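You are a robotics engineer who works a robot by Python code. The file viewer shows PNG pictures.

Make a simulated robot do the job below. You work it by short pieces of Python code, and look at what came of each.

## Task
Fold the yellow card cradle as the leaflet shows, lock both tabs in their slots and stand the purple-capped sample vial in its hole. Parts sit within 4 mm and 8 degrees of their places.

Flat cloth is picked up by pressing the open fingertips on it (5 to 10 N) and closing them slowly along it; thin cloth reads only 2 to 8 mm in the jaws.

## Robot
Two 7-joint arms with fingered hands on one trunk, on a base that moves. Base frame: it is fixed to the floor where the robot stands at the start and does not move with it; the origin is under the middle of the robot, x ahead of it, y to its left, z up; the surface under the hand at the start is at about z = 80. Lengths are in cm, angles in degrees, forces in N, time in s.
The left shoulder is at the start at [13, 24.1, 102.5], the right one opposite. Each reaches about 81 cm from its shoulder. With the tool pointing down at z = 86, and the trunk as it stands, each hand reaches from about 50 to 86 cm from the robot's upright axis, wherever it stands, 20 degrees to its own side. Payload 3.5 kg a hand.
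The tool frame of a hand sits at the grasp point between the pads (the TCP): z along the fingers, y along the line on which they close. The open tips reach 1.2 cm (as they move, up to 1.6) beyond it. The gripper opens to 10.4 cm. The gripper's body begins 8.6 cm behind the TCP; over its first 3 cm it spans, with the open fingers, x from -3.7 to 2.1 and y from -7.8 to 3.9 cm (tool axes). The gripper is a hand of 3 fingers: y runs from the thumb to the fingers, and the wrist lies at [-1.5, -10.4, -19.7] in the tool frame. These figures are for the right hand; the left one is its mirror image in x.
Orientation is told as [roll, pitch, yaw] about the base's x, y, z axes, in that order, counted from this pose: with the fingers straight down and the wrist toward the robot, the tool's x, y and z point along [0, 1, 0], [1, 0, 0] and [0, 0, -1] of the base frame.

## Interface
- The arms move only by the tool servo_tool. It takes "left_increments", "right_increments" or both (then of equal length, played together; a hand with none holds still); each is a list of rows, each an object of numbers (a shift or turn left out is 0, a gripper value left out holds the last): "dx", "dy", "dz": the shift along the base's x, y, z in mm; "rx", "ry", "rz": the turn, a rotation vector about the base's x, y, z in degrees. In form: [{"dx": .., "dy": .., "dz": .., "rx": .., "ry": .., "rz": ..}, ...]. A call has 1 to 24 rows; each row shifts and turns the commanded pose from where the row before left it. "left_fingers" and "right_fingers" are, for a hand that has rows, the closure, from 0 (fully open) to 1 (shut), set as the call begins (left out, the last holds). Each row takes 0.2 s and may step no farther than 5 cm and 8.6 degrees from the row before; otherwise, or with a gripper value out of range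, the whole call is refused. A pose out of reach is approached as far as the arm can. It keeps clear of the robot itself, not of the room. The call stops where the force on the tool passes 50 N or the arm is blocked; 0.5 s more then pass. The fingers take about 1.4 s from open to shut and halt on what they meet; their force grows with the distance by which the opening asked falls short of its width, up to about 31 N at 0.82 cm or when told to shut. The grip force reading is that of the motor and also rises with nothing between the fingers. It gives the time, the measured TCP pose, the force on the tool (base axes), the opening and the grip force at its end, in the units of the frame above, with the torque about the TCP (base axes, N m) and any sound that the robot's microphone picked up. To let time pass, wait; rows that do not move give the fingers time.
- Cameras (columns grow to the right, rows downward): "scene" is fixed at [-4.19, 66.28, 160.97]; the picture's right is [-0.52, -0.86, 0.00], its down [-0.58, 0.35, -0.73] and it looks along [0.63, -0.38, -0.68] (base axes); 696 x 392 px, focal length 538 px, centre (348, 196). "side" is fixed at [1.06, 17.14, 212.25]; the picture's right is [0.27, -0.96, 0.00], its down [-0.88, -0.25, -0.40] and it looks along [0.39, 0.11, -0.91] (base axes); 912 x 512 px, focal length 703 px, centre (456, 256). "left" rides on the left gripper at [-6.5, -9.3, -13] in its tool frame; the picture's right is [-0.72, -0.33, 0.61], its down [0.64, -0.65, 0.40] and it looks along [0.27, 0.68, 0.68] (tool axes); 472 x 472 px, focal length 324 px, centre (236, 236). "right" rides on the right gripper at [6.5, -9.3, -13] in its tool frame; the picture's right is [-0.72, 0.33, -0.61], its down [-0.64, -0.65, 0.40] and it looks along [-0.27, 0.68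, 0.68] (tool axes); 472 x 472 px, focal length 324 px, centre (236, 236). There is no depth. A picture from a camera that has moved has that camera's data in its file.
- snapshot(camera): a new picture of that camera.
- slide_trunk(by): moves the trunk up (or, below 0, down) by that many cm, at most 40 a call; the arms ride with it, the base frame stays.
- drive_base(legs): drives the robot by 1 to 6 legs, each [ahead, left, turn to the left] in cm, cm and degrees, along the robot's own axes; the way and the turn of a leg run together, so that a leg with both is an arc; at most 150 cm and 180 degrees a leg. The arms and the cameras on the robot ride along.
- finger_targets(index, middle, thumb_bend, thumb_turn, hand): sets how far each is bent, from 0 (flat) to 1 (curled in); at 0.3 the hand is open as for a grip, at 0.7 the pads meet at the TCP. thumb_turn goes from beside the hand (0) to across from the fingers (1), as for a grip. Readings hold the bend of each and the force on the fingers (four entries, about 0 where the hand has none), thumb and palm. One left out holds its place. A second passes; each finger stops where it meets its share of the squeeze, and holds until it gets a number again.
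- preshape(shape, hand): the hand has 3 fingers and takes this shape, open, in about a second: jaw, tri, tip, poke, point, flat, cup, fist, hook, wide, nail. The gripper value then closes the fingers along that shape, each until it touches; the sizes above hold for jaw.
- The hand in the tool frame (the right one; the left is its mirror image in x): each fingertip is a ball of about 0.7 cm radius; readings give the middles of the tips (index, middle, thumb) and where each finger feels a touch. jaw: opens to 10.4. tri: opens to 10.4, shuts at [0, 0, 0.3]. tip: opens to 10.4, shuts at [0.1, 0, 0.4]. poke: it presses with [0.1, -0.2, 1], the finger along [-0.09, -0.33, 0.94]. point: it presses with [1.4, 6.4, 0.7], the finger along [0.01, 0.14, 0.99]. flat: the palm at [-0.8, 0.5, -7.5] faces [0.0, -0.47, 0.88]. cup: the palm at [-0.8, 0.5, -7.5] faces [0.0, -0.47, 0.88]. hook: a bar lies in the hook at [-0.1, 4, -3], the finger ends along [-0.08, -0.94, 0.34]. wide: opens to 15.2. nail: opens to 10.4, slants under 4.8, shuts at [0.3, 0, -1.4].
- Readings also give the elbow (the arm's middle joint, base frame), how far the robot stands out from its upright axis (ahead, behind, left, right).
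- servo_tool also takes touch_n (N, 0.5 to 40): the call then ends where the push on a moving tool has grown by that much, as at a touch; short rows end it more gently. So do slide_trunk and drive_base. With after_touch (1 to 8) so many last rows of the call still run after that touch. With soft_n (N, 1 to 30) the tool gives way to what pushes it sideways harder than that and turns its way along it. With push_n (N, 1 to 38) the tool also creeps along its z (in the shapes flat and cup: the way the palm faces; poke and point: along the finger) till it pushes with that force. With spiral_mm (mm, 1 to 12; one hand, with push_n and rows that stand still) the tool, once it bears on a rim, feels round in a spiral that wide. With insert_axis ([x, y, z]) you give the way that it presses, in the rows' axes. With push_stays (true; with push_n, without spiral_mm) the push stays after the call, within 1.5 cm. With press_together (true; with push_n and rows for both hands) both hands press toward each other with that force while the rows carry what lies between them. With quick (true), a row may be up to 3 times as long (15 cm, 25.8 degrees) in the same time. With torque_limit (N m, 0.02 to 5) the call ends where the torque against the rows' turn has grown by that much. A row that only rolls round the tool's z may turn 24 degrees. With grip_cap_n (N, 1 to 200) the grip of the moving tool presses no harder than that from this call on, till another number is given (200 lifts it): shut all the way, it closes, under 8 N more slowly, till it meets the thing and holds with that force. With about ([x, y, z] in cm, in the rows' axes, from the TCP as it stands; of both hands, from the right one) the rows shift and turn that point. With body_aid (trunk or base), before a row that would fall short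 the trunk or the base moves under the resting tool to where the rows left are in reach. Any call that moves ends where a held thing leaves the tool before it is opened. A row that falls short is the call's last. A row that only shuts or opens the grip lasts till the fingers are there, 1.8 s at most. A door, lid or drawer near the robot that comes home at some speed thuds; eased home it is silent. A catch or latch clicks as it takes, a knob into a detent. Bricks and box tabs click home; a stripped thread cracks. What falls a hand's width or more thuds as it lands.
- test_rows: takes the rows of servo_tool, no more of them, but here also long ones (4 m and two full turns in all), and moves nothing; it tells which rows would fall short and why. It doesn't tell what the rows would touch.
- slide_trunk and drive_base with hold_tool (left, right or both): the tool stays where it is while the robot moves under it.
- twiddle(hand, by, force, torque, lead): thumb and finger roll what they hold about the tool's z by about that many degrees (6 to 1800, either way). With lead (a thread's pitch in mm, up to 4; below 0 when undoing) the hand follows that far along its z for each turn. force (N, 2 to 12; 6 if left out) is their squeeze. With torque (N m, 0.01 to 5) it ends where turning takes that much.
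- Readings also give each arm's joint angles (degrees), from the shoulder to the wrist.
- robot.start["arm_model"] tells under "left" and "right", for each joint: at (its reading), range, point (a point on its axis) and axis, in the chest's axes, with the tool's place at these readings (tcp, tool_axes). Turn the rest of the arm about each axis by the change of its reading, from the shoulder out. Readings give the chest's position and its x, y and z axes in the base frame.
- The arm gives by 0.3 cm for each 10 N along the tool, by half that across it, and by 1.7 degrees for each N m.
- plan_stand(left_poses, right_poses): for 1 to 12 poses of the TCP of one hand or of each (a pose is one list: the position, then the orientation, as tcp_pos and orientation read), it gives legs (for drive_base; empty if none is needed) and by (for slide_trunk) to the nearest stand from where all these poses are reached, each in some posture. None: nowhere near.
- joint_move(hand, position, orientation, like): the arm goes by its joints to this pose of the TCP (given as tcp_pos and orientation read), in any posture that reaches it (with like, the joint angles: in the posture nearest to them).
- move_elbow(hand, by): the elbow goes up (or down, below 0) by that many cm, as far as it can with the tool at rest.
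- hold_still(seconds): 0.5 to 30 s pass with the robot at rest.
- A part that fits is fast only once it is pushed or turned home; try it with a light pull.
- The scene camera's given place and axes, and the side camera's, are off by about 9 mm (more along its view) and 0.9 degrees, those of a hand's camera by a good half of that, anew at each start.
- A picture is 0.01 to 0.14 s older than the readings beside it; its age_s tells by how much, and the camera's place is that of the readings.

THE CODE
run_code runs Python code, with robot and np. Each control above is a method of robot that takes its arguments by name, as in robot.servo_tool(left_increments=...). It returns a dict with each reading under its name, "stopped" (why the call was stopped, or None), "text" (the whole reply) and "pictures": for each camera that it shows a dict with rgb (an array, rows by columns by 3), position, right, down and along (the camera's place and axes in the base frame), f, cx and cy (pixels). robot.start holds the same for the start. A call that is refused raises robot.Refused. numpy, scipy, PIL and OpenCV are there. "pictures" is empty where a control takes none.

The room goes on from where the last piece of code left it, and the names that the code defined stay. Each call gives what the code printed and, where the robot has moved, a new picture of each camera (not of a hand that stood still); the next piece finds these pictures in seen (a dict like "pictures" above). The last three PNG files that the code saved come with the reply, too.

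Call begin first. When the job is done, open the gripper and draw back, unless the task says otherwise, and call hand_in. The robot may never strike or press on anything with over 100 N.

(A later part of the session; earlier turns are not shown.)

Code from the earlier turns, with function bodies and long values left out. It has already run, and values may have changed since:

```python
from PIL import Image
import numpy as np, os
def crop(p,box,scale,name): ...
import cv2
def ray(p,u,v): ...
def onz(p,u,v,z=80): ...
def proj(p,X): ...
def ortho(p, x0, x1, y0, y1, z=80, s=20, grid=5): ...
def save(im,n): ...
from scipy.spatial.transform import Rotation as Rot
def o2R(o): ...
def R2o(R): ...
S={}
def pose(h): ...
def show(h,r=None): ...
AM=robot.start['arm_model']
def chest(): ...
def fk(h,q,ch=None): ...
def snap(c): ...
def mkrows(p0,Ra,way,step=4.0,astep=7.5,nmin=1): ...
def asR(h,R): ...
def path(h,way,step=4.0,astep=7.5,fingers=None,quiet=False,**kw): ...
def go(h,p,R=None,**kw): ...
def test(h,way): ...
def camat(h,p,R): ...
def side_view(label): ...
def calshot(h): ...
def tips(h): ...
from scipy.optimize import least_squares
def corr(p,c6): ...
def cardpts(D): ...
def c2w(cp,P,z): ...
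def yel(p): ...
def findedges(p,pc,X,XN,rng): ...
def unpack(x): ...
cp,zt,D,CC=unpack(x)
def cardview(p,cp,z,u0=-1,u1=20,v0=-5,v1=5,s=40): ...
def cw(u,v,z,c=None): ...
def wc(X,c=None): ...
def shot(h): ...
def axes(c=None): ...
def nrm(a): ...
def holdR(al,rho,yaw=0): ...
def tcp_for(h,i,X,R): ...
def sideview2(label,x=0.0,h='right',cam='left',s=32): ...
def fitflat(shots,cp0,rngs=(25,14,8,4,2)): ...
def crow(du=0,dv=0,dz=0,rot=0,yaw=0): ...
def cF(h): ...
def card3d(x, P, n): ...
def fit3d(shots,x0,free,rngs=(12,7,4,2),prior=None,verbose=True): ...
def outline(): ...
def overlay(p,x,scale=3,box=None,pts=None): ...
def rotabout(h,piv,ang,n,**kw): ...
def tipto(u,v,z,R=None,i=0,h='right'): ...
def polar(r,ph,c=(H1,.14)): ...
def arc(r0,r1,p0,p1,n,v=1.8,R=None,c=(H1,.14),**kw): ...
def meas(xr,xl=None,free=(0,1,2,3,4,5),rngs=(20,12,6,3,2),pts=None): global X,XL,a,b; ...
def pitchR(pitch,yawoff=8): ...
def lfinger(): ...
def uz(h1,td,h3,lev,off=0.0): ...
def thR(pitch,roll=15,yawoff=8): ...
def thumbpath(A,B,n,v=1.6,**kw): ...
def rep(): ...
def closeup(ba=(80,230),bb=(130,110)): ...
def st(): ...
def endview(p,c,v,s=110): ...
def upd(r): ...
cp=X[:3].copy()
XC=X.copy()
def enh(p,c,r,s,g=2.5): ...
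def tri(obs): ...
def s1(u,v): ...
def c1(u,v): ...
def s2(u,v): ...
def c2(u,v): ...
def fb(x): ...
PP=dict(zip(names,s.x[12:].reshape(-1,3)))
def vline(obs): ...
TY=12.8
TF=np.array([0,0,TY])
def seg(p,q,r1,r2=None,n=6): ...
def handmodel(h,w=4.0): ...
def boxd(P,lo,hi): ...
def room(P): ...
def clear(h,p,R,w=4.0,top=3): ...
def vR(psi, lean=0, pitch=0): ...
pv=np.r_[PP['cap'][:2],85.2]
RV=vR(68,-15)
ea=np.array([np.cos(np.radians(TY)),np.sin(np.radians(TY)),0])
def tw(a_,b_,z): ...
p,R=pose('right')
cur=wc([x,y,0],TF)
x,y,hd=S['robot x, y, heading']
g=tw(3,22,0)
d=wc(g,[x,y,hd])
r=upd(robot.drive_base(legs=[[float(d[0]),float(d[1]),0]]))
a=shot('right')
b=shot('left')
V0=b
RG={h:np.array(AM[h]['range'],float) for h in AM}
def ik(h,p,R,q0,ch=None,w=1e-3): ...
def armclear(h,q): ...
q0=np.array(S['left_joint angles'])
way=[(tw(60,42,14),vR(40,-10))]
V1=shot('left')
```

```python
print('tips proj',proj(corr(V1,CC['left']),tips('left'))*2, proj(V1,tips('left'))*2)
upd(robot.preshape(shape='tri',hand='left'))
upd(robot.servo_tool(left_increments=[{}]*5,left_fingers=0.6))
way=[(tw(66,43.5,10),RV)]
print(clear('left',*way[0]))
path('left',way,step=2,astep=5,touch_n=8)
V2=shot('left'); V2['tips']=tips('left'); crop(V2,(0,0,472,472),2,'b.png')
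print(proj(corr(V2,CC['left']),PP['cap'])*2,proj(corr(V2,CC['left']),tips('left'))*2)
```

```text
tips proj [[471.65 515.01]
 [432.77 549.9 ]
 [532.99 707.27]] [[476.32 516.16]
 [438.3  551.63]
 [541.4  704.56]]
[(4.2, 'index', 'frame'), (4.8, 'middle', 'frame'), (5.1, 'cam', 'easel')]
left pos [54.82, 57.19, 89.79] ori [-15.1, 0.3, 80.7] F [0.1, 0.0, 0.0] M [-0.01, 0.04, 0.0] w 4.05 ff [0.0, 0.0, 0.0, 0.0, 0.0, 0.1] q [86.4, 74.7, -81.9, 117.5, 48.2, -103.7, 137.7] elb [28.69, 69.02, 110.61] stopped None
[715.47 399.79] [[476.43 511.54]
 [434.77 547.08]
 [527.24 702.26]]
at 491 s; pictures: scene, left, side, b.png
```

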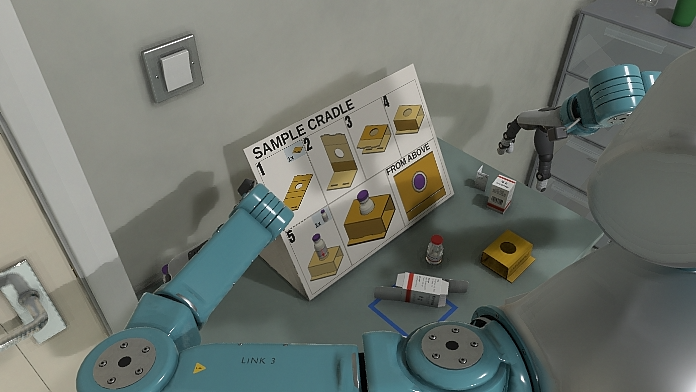

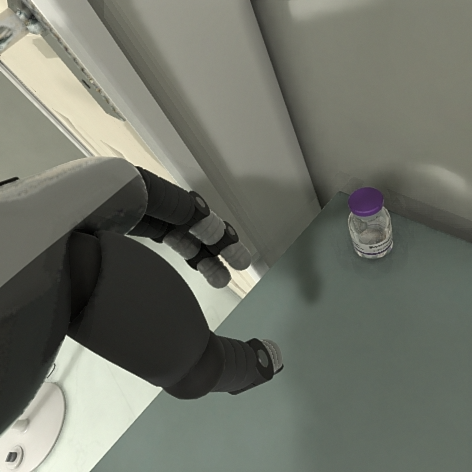

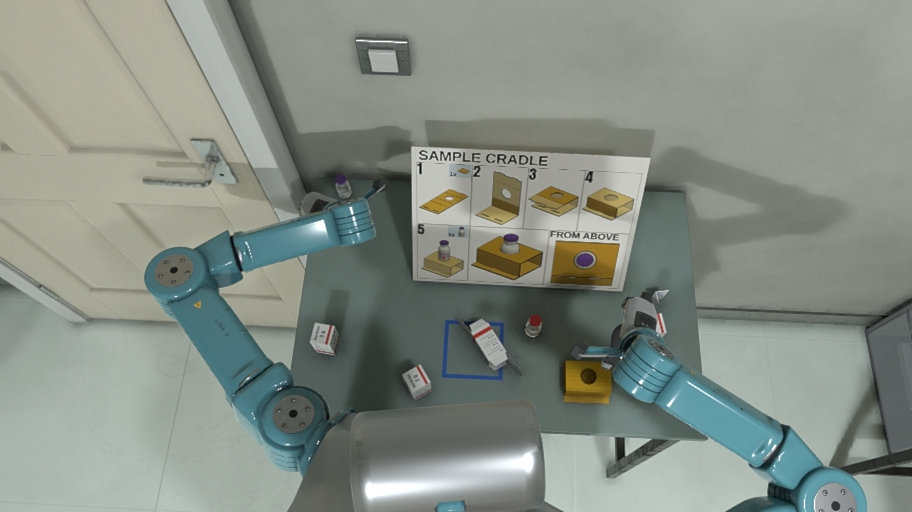

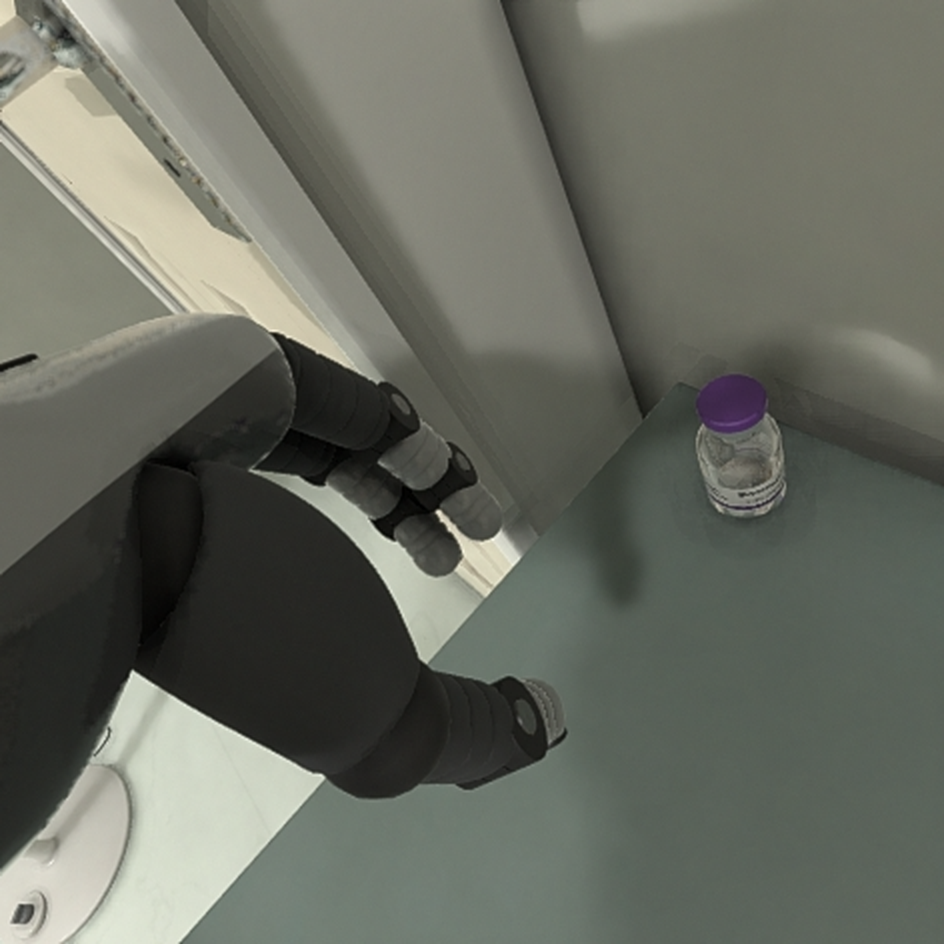

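```python
way=[(tw(69.5,44,4.5),vR(68,-20))]
print(clear('left',*way[0]))
path('left',way,step=1.5,astep=4,touch_n=6)
V3=shot('left'); V3['tips']=tips('left')
def purple(p):
    im=np.asarray(p['rgb']).astype(float); return (im[...,0]+im[...,2])/2-im[...,1]
def capblob(p,c,r=30,th=None):
    m=purple(p); Y,Xx=np.mgrid[:m.shape[0],:m.shape[1]]; w=((Xx-c[0])**2+(Y-c[1])**2<r*r)
    th=th or 0.45*np.percentile(m[w&(m>15)],70)
    mm=((m>th)&w).astype(np.uint8); n,lab,stt,cen=cv2.connectedComponentsWithStats(mm); k=1+stt[1:,4].argmax()
    return cen[k]+.5,stt[k,4]
for V in (V0,V1,V2,V3):
    c=proj(corr(V,CC['left']),PP['cap']); print(c,capblob(V,c))
def zoom(p,c,r,s,g=1.3):
    im=Image.fromarray(np.clip(np.asarray(p['rgb'])*g,0,255).astype(np.uint8)).crop((int(c[0]-r),int(c[1]-r),int(c[0]+r),int(c[1]+r)))
    return np.array(im.resize((2*r*s,2*r*s),Image.BICUBIC))
c3=proj(corr(V3,CC['left']),PP['cap']-[0,0,2.5]).astype(int); print(c3)
save(zoom(V3,c3,70,7),'z.png'); save(zoom(V2,(225,260),45,10,2.0),'z2.png')
```

```text
[(2.5, 'middle', 'frame'), (3.1, 'index', 'frame'), (3.8, 'palm', 'frame')]
left pos [58.04, 58.26, 84.64] ori [-19.8, -0.3, 80.7] F [-0.9, 0.0, -0.5] M [0.04, 0.0, -0.02] w 4.05 ff [0.0, 0.0, 0.0, 0.0, 0.1, 0.1] q [79.6, 72.2, -84.4, 110.1, 39.4, -92.7, 141.8] elb [28.96, 68.61, 108.69] stopped None
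[227.68 205.44] (array([230.17, 205.27]), np.int32(144))
[306.09 164.56] (array([309.79, 163.34]), np.int32(355))
[357.73 199.9 ] (array([365.93, 202.01]), np.int32(805))
[313.2  191.06] (array([325.16, 193.24]), np.int32(1077))
[319 219]
at 494 s; pictures: scene, left, side, z.png, z2.png
```

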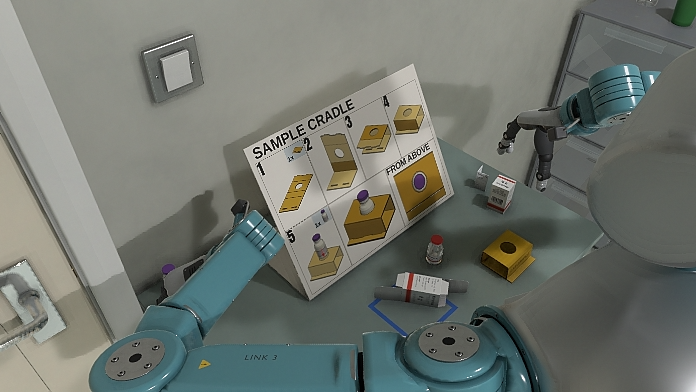

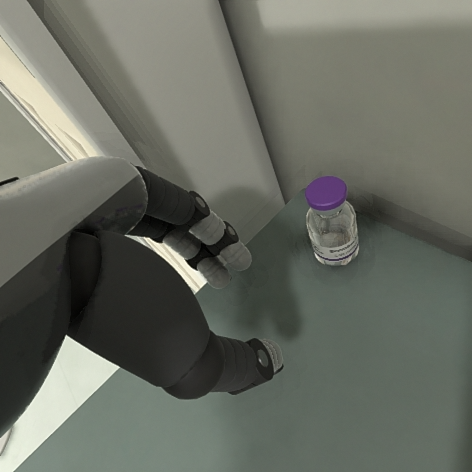

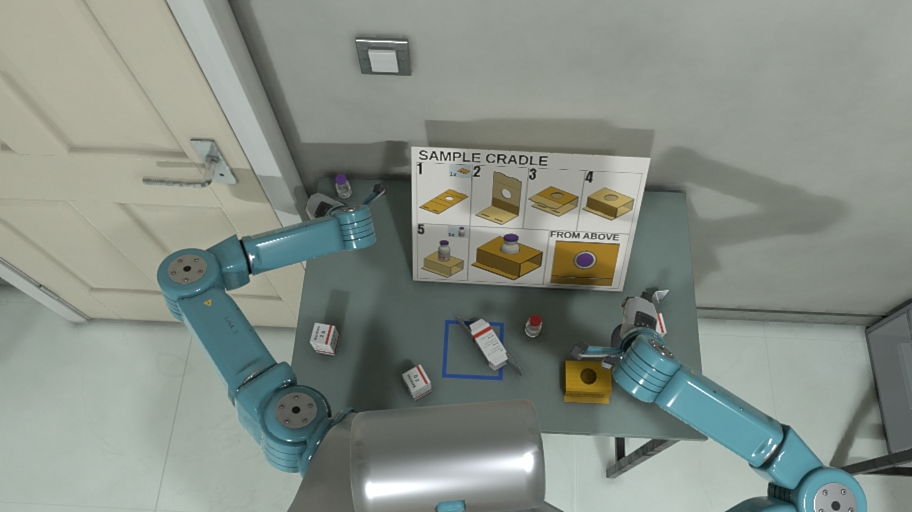

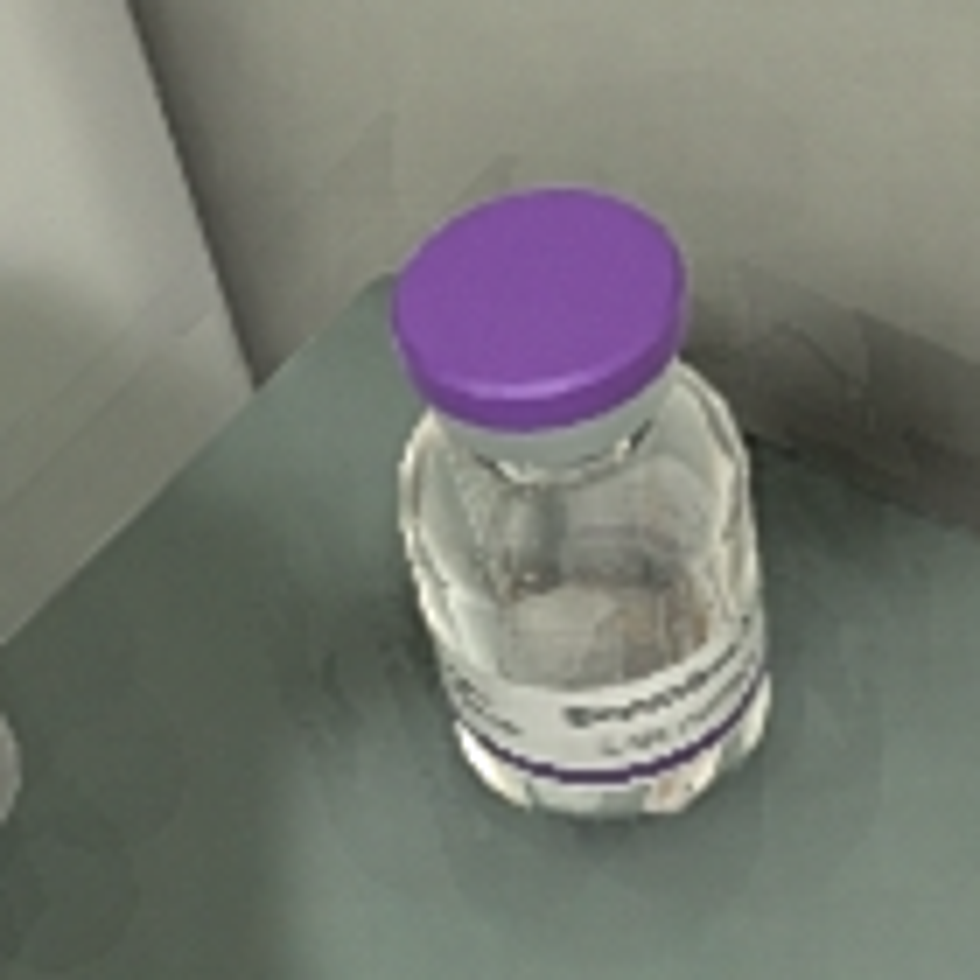

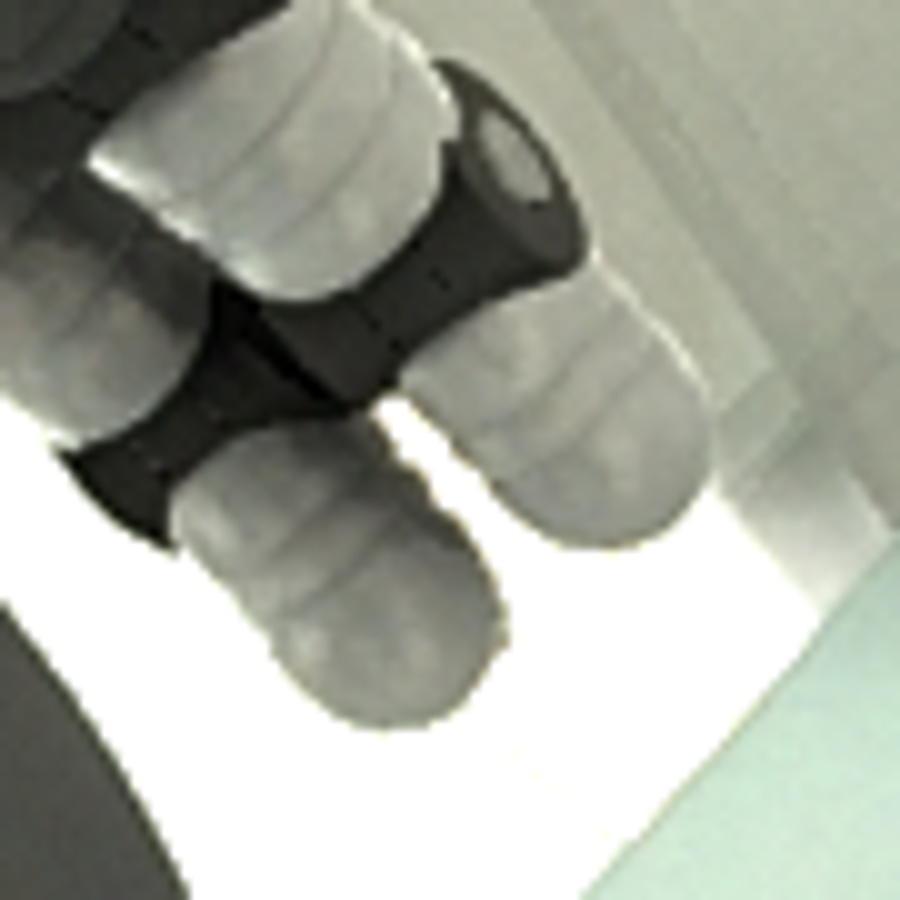

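```python
Vs=[V0,V1,V2,V3]; cs=[capblob(V,proj(corr(V,CC['left']),PP['cap']))[0] for V in Vs]
print('old calib',tri([(corr(V,CC['left']),c) for V,c in zip(Vs,cs)]))
print('raw',tri([(V,c) for V,c in zip(Vs,cs)]))
tp=(V2['tips']+0); tpx=np.array([[240,258.7],[219.3,276.7]])
def fc(x):
    c6=x[:6]; P=x[6:9]; o=[(c6-CC['left'])/np.array([.25,.25,.35,.4,.4,.4])]
    for V,c in zip(Vs,cs): o.append((proj(corr(V,c6),P)-c)/.8)
    o.append(((proj(corr(V2,c6),tp[:2])-tpx)/1.0).ravel())
    o.append((proj(corr(V0,c6),PP['BL'])-[416,300.5])/3)
    o.append((P-PP['cap']+[0,0,.15])/.5)
    return np.concatenate(o)
s=least_squares(fc,np.r_[CC['left'],PP['cap']]); print(s.x,s.fun.round(1)); CL2=s.x[:6]; CAP=s.x[6:]
def ring(c,r,z,ax=None,n=48):
    t=np.linspace(0,2*np.pi,n+1); P=np.stack([r*np.cos(t),r*np.sin(t),np.full_like(t,z)],1)
    if ax is not None:
        k=np.cross([0,0,1],ax); P=Rot.from_rotvec(k/ (np.linalg.norm(k)+1e-12)*np.arcsin(min(1,np.linalg.norm(k)))).apply(P)
    return P+c
def drawv(p,c6,base,prof,c,r,s,ax=None,g=1.3,extra=()):
    im=zoom(p,c,r,s,g).copy(); pc=corr(p,c6); o=np.array([int(c[0]-r),int(c[1]-r)])
    for rr,z in prof: cv2.polylines(im,[np.round((proj(pc,ring(base,rr,z,ax))-o)*s).astype(np.int32)],False,(0,255,0),1,cv2.LINE_AA)
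    for L in extra: cv2.polylines(im,[np.round((proj(pc,L)-o)*s).astype(np.int32)],False,(255,0,0),1,cv2.LINE_AA)
    return im
h=CAP[2]-80
prof=[(1.1,h+.17),(1.1,h-.2),(1.0,h-.8),(1.35,3.7),(1.35,.15)]
save(drawv(V3,CL2,np.r_[CAP[:2],80],prof,c3,70,7),'z.png')
```

```text
old calib (array([65.74, 60.8 , 84.83]), [array([ 0.6, -0.9]), array([0.4, 1.3]), array([-0.5, -1.7]), array([-1.8, -0. ])])
raw (array([65.28, 60.13, 85.7 ]), [array([0.7, 0.1]), array([1.3, 0.3]), array([-0.1, -1.8]), array([-2.5, -1. ])])
[-0.08 -0.28  0.21 -0.47  0.26 -0.76 65.52 60.48 85.4 ] [-0.7 -0.5  0.1  0.3  0.5  0.7 -0.4 -0.7  1.1  1.2  0.8 -1.1 -1.1  0.3  0.1  0.  -0.1 -0.1 -0.8  1.   1.  -0.3 -0.2]
at 494 s; pictures: z.png
```

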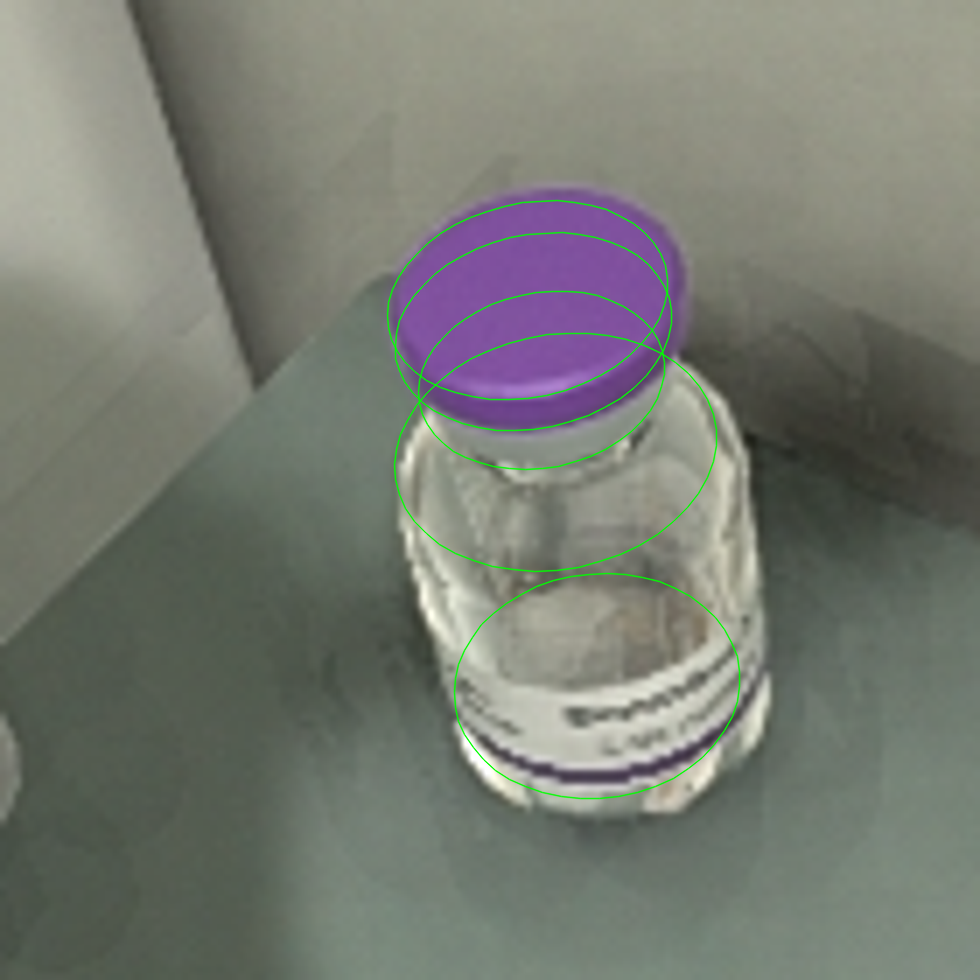

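```python
def z3(u,v): return np.array([249+u/7,149+v/7])
pc=corr(V3,CL2)
def hd(pc,q,c):
    o,d=ray(pc,*q); n=np.array([-d[1],d[0]]); n/=np.linalg.norm(n); t=((c[:2]-o[:2])@d[:2])/(d[:2]@d[:2]); return round(float(n@(c[:2]-o[:2])),3),round(float(o[2]+t*d[2]-80),2)
for q in [(400,500),(425,600),(457,730),(750,465),(764,600),(771,700),(392,310),(686,270),(430,410),(675,365)]: print(q,hd(pc,z3(*q),CAP))
print(onz(pc,*z3(600,814),80.1)-np.r_[CAP[:2],80], pc['position'])
# hole from the right camera
a=shot('right'); X=fit3d([a],[*cp,88,92,85],(0,1,2),rngs=(6,3,2))
Hc=card3d(X,[[12.81,0]],0)[0]; pa=corr(a,CC['right'])
im=ortho(pa,Hc[0]-5,Hc[0]+5,Hc[1]-5,Hc[1]+5,z=83.33,s=90,grid=0)
im=np.clip(im*1.4,0,255).astype(np.uint8)
for rr in (1.5,1.6): cv2.circle(im,(450,450),int(rr*90),(0,255,0) if rr==1.5 else (255,0,0),1)
save(im,'o.png'); print(Hc)
```

```text
(400, 500) (-1.355, 3.53)
(425, 600) (-1.366, 2.05)
(457, 730) (-1.386, -0.11)
(750, 465) (1.597, 3.21)
(764, 600) (1.623, 1.28)
(771, 700) (1.613, -0.34)
(392, 310) (-1.035, 5.8)
(686, 270) (1.244, 5.62)
(430, 410) (-0.925, 4.53)
(675, 365) (1.083, 4.53)
[-0.91 -1.19  0.1 ] [58.43 48.95 99.13]
fit3d [35.05  1.89 13.88 88.   92.   85.  ] 0.32 56
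[39.2   2.92 83.2 ]
at 494 s; pictures: o.png
```

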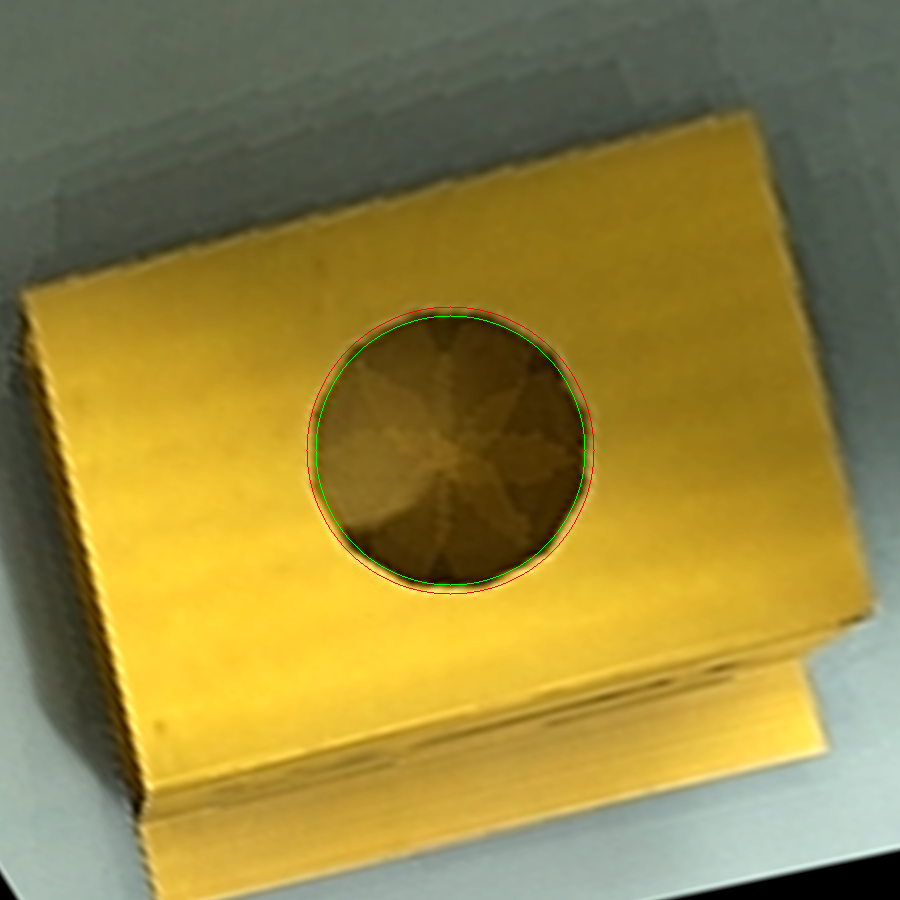

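```python
o,d=ray(pc,*z3(540,310)); n=np.array([-d[1],d[0]]); n/=np.linalg.norm(n)
VC=np.r_[CAP[:2]-0.115*n,80]; print(VC,wc(VC,TF),hd(pc,z3(400,500),VC),hd(pc,z3(750,465),VC))
P1,P2,P3=[corr(V,CL2) for V in (V1,V2,V3)]
print('corner',wc(vline([(P1,(133.5,0)),(P1,(273.5,205)),(P2,(251,0)),(P2,(321.5,209)),(P3,(218,0)),(P3,(286,203))]),TF))
print('table back edge',wc(onz(P1,284,178),TF),wc(onz(P1,472,159),TF),wc(onz(P2,341,191),TF))
RV=vR(70,-13)
def tipsat(p,R,h='left'): return np.array([p+R@np.array(t) for t in S[h+'_fingertips']])
def grasp_tcp(R,z):
    # centre of the three closed tips on the vial's axis
    c=np.array([0.0,0.0,0.38]); return VC+[0,0,z]-R@c
pg=grasp_tcp(RV,4.95); print(pg,clear('left',pg,RV,top=5),tipsat(pg,RV)-VC)
way=[(tw(70,44.3,8.2),RV),(pg+[0,0,2.6]-ea*0.0,RV)]
for w in way: print(clear('left',*w))
```

```text
[65.62 60.42 80.  ] [77.38 44.38  0.  ] (-1.469, 3.54) (1.483, 3.2)
corner [82.   55.37  0.  ]
table back edge [80.68 50.27  0.  ] [80.72 31.4   0.  ] [80.67 50.11  0.  ]
[65.54 60.43 85.32] [(1.1, 'index', 'wall'), (1.7, 'cam', 'wall'), (2.0, 'middle', 'frame'), (2.8, 'index', 'frame'), (2.9, 'palm', 'frame')] [[ 1.15  2.69  5.08]
 [-0.5   2.89  4.68]
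 [-0.32 -2.86  5.07]]
[(2.2, 'middle', 'frame'), (3.0, 'index', 'frame'), (3.4, 'palm', 'frame')]
[(1.1, 'index', 'wall'), (1.7, 'cam', 'wall'), (2.0, 'middle', 'frame')]
at 494 s; pictures: none, as the robot has not moved
```

```python
path('left',[way[0],(pg+[0,0,2.6]-ea*3,RV)],step=1.5,astep=4,touch_n=5)
go('left',pg+[0,0,2.6]-ea*.2,RV,step=.6,touch_n=4)
V4=shot('left'); V4['tips']=tips('left')
print(tips('left')-VC)
prof=[(1.12,5.62),(1.12,5.28),(1.0,4.65),(1.47,3.6),(1.47,.15)]
c4=proj(corr(V4,CL2),VC+[0,0,4]).astype(int)
save(drawv(V4,CL2,VC,prof,c4,80,6),'z.png')
```

```text
left pos [62.69, 59.82, 87.98] ori [-13.2, 0.2, 82.9] F [1.1, 0.2, 0.1] M [-0.01, 0.01, 0.0] w 4.05 ff [0.0, 0.1, 0.0, 0.0, 0.1, 0.1] q [87.5, 64.9, -83.0, 93.1, 46.8, -96.2, 127.5] elb [32.72, 66.05, 109.62] stopped None
left pos [65.22, 60.35, 87.85] ori [-13.2, 0.2, 83.0] F [0.0, 0.5, 0.2] M [0.01, 0.01, 0.03] w 4.05 ff [0.0, 0.0, 0.1, 0.1, 0.1, 0.0] q [87.9, 61.2, -82.5, 84.7, 46.1, -93.6, 123.5] elb [33.68, 64.4, 109.57] stopped None
[[ 0.82  2.61  7.61]
 [-0.83  2.8   7.2 ]
 [-0.62 -2.95  7.61]]
at 499 s; pictures: scene, left, side, z.png
```

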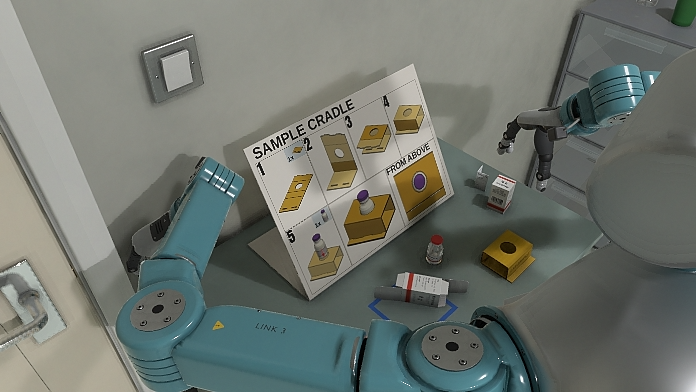

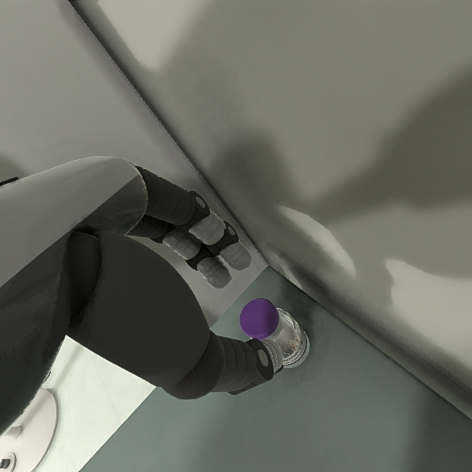

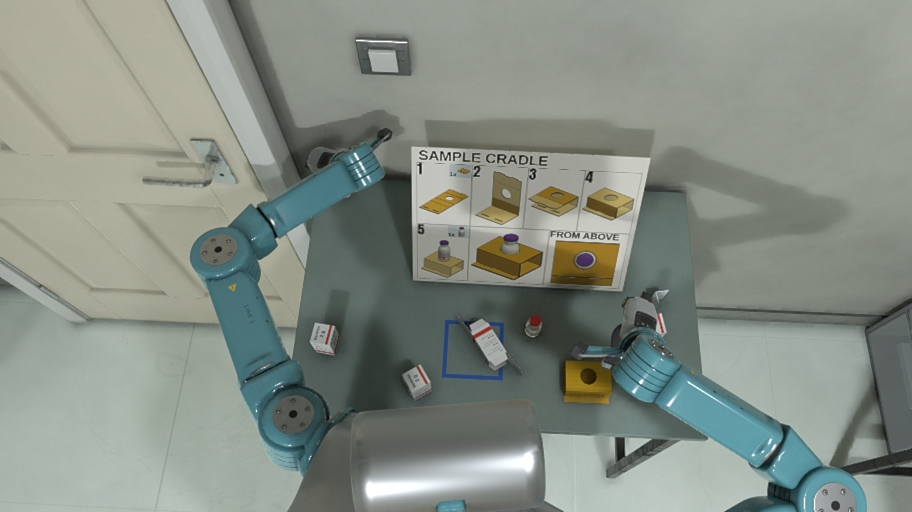

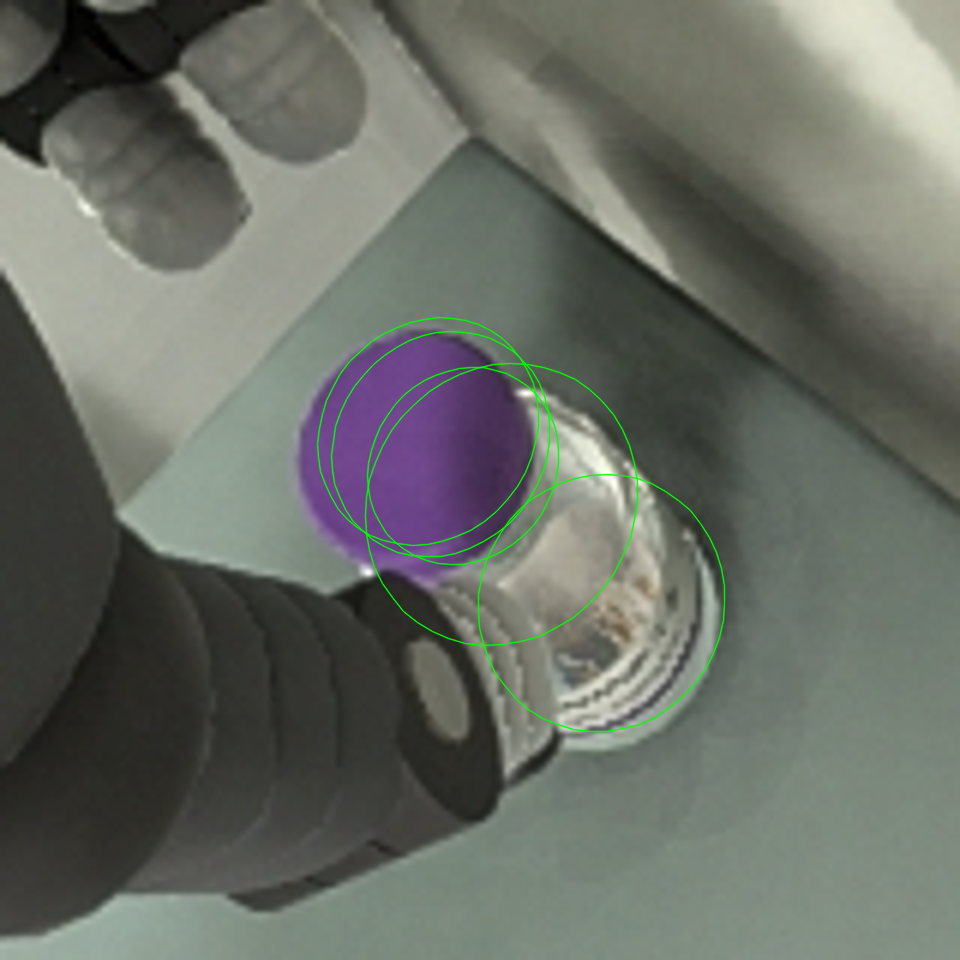

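```python
def z4(u,v): return c4-80+np.array([u,v])/6
cs4=z4(416,457); print(cs4,capblob(V4,cs4))
Vs=[V0,V1,V2,V3,V4]; cs=cs[:4]+[cs4]
def hdist(pc,q,c):
    o,d=ray(pc,*q); n=np.array([-d[1],d[0]]); n/=np.linalg.norm(n); return abs(n@(c[:2]-o[:2]))
def fc(x):
    c6=x[:6]; P=x[6:9]; rb=x[9]; o=[(c6-CC['left'])/np.array([.3,.3,.4,.5,.5,.5])]
    for V,c in zip(Vs,cs): o.append((proj(corr(V,c6),P)-c)/1.0)
    o.append(((proj(corr(V2,c6),tp[:2])-tpx)/1.0).ravel())
    o.append((proj(corr(V0,c6),PP['BL'])-[416,300.5])/3)
    o.append((P-PP['cap']+[0,0,.15])/.5)
    p3=corr(V3,c6); p4=corr(V4,c6)
    o.append([(hdist(p3,z3(*q),P)-rb)/.05 for q in [(400,500),(425,600),(750,465),(764,600)]])
    o.append([(np.linalg.norm((onz(p,*q,80.1)-P)[:2])-rb+.03)/.07 for p,q in [(p3,z3(600,814)),(p4,z4(600,751)),(p4,z4(680,712)),(p4,z4(722,620))]])
    return np.concatenate(o)
s=least_squares(fc,np.r_[CL2,CAP,1.47]); print(s.x,s.fun.round(1)); CL3=s.x[:6]; CAP=s.x[6:9]; VC=np.r_[CAP[:2],80]
h=CAP[2]-80
prof=[(1.12,h+.17),(1.12,h-.17),(1.0,h-.85),(s.x[9],3.6),(s.x[9],.15)]
save(np.hstack([drawv(V3,CL3,VC,prof,c3,70,5),drawv(V4,CL3,VC,prof,c4,70,5)]),'z.png')
```

```text
[259.33 319.17] (array([258.52, 319.1 ]), np.int32(1162))
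[-0.11 -0.2   0.47 -0.32  0.36 -0.51 65.45 60.35 85.48  1.45] [-0.6 -0.2  0.8  0.5  0.6  1.  -0.5 -0.4  1.5  0.3  2.2 -1.1  0.4 -0.2  1.3 -0.6  0.2 -0.1 -0.2  0.1 -0.3  0.9  0.8 -0.6 -0.1 -1.  -0.8  0.8  1.3 -0.7  0.2
 -0.3  0.4]
at 499 s; pictures: z.png
```

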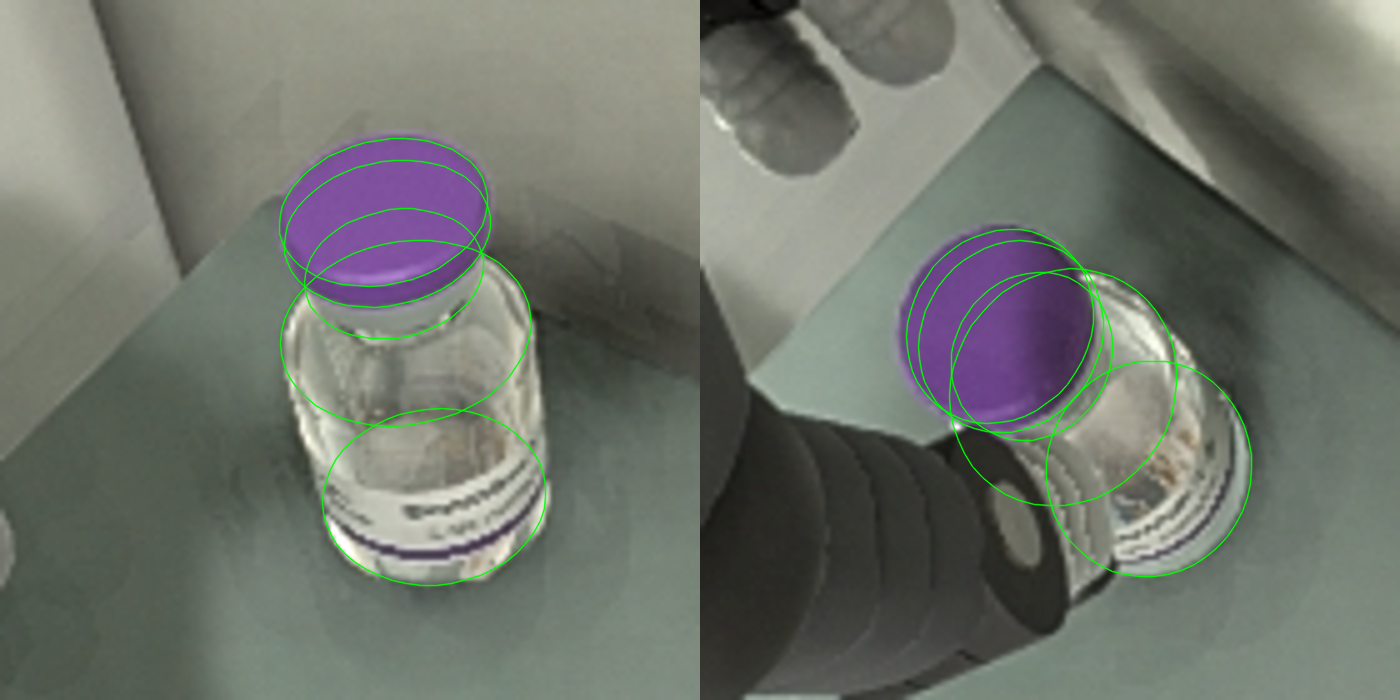

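```python
VC=np.r_[65.42,60.32,80]
pg=grasp_tcp(RV,5.0)-RV@np.array([0,0.05,0])
go('left',pg+[0,0,.5],RV,step=.6,touch_n=4)
go('left',pg,RV,step=.3,touch_n=4)
print(wc(tips('left'),[VC[0],VC[1],TY+70]))
upd(robot.servo_tool(left_increments=[{}]*6,left_fingers=0.72,grip_cap_n=4))
show('left'); print(wc(tips('left'),[VC[0],VC[1],TY+70]))
V5=shot('left'); V5['tips']=tips('left')
c5=proj(corr(V5,CL3),VC+[0,0,4]).astype(int)
save(drawv(V5,CL3,VC,prof,c5,80,6),'z.png')
```

```text
left pos [65.44, 60.31, 85.83] ori [-12.7, 0.0, 83.0] F [0.4, 0.1, -0.8] M [-0.01, 0.03, 0.0] w 4.05 ff [0.0, 0.0, 0.0, 0.0, 0.1, 0.0] q [85.7, 60.2, -82.9, 83.2, 45.3, -91.9, 124.4] elb [34.21, 64.48, 108.76] stopped None
left pos [65.14, 60.18, 85.52] ori [-12.8, 0.0, 82.5] F [0.8, 0.2, -0.1] M [-0.01, 0.0, -0.02] w 4.05 ff [0.0, 0.0, 0.1, 0.0, 0.1, 0.1] q [85.3, 60.3, -83.0, 83.5, 45.0, -91.3, 124.5] elb [33.83, 64.33, 108.51] stopped None
[[ 2.63 -0.64  5.28]
 [ 2.63  1.02  4.88]
 [-3.05  0.15  5.27]]
left pos [65.13, 60.18, 85.51] ori [-12.8, 0.0, 82.5] F [0.5, -0.5, 0.7] M [-0.03, 0.03, 0.01] w 2.93 ff [0.2, 0.0, 0.0, 0.0, 0.0, 0.0] q [85.3, 60.3, -83.0, 83.5, 45.0, -91.3, 124.5] elb [33.83, 64.33, 108.51] stopped None
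[[ 1.98 -0.61  5.24]
 [ 2.06  1.09  4.91]
 [-2.45  0.14  5.19]]
at 503 s; pictures: scene, left, side, z.png
```

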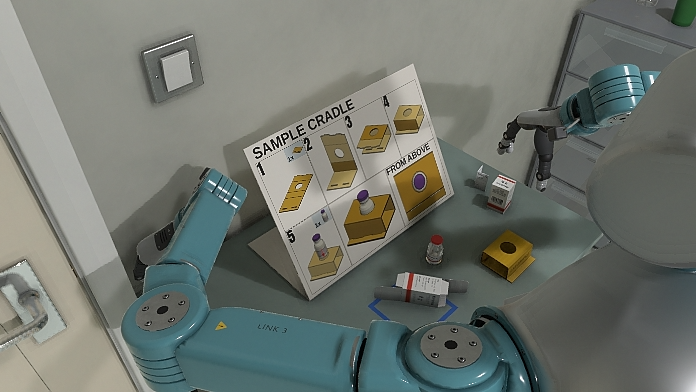

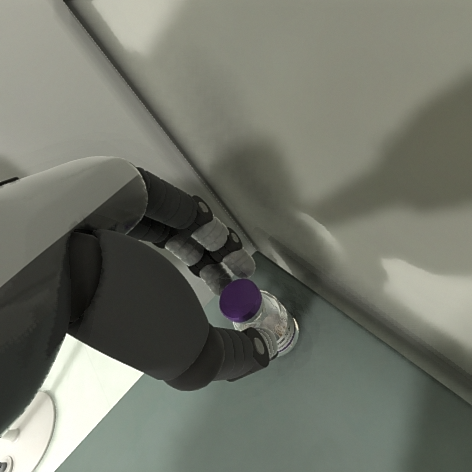

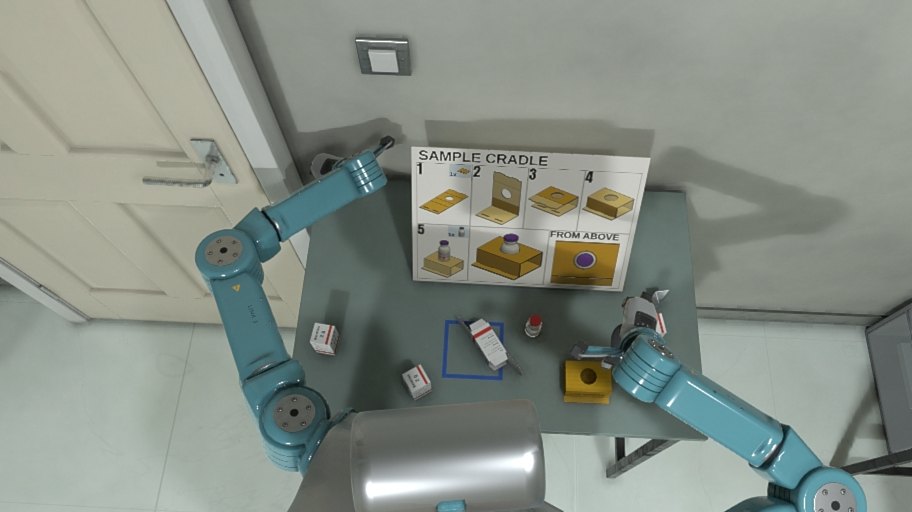

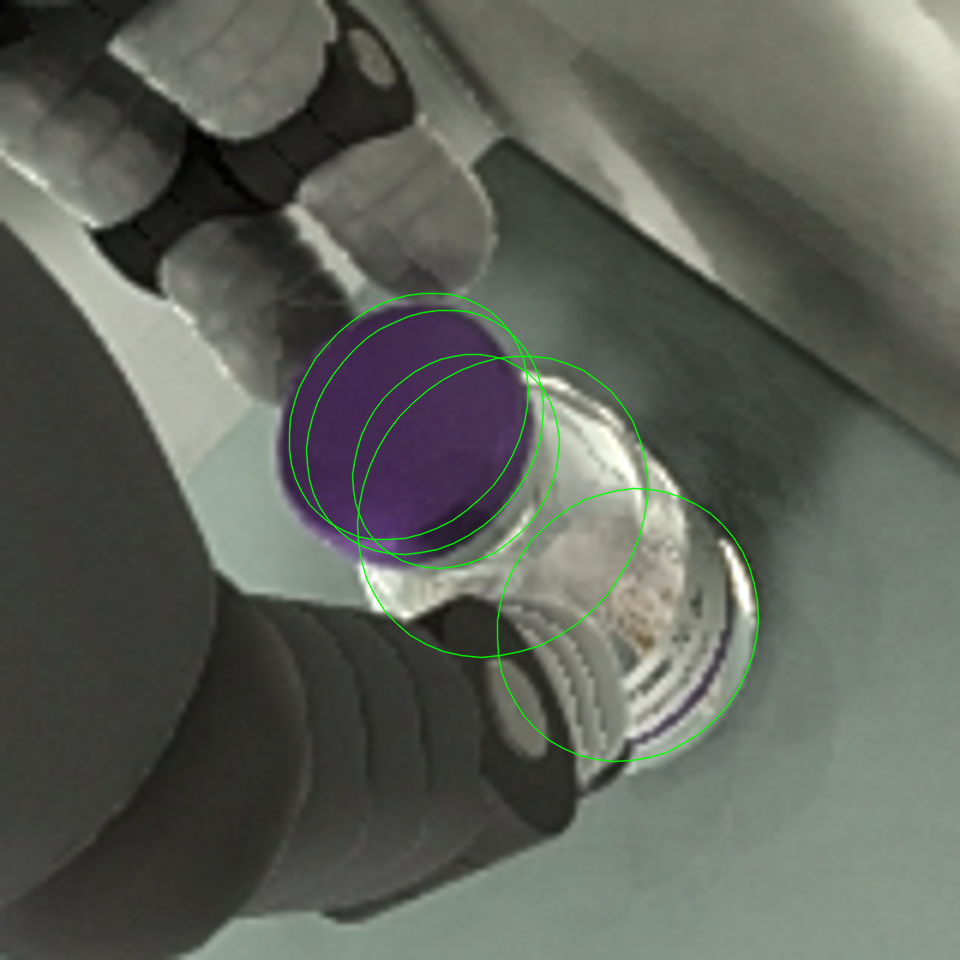

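```python
p,R=pose('left')
ang=np.radians(TY+70); e1=np.array([np.cos(ang),np.sin(ang),0]); e2=np.array([-np.sin(ang),np.cos(ang),0])
d=(e1*.1-e2*.07+np.array([0,0,-.15]))*10
upd(robot.servo_tool(left_increments=[dict(dx=float(d[0]),dy=float(d[1]),dz=float(d[2])),{},{}]))
print(wc(tips('left'),[VC[0],VC[1],TY+70]))
upd(robot.servo_tool(left_increments=[{}]*10,left_fingers=1.0,grip_cap_n=6))
show('left'); print(wc(tips('left'),[VC[0],VC[1],TY+70]),S.get('left_touch'),S['left_grip_force'])
V6=shot('left'); V6['tips']=tips('left')
save(drawv(V6,CL3,VC,prof,c5,80,6),'z.png')
```

```text
[[ 2.08 -0.85  4.9 ]
 [ 2.16  0.85  4.57]
 [-2.35 -0.1   4.85]]
left pos [65.37, 60.24, 85.18] ori [-12.6, 0.0, 82.5] F [0.0, 0.4, 0.1] M [0.05, 0.0, 0.02] w 1.33 ff [2.5, 3.3, 0.1, 0.0, 5.5, 0.0] q [85.1, 60.2, -83.0, 83.1, 45.0, -91.0, 124.4] elb [34.16, 64.46, 108.63] stopped None
[[ 1.18 -0.8   4.97]
 [ 1.16  0.84  4.59]
 [-1.55 -0.03  4.87]] [[-0.59, 1.0, 0.05], [0.51, 0.92, 0.79], [0.13, -0.92, 0.11]] 5.9
at 507 s; pictures: scene, left, side, z.png
```

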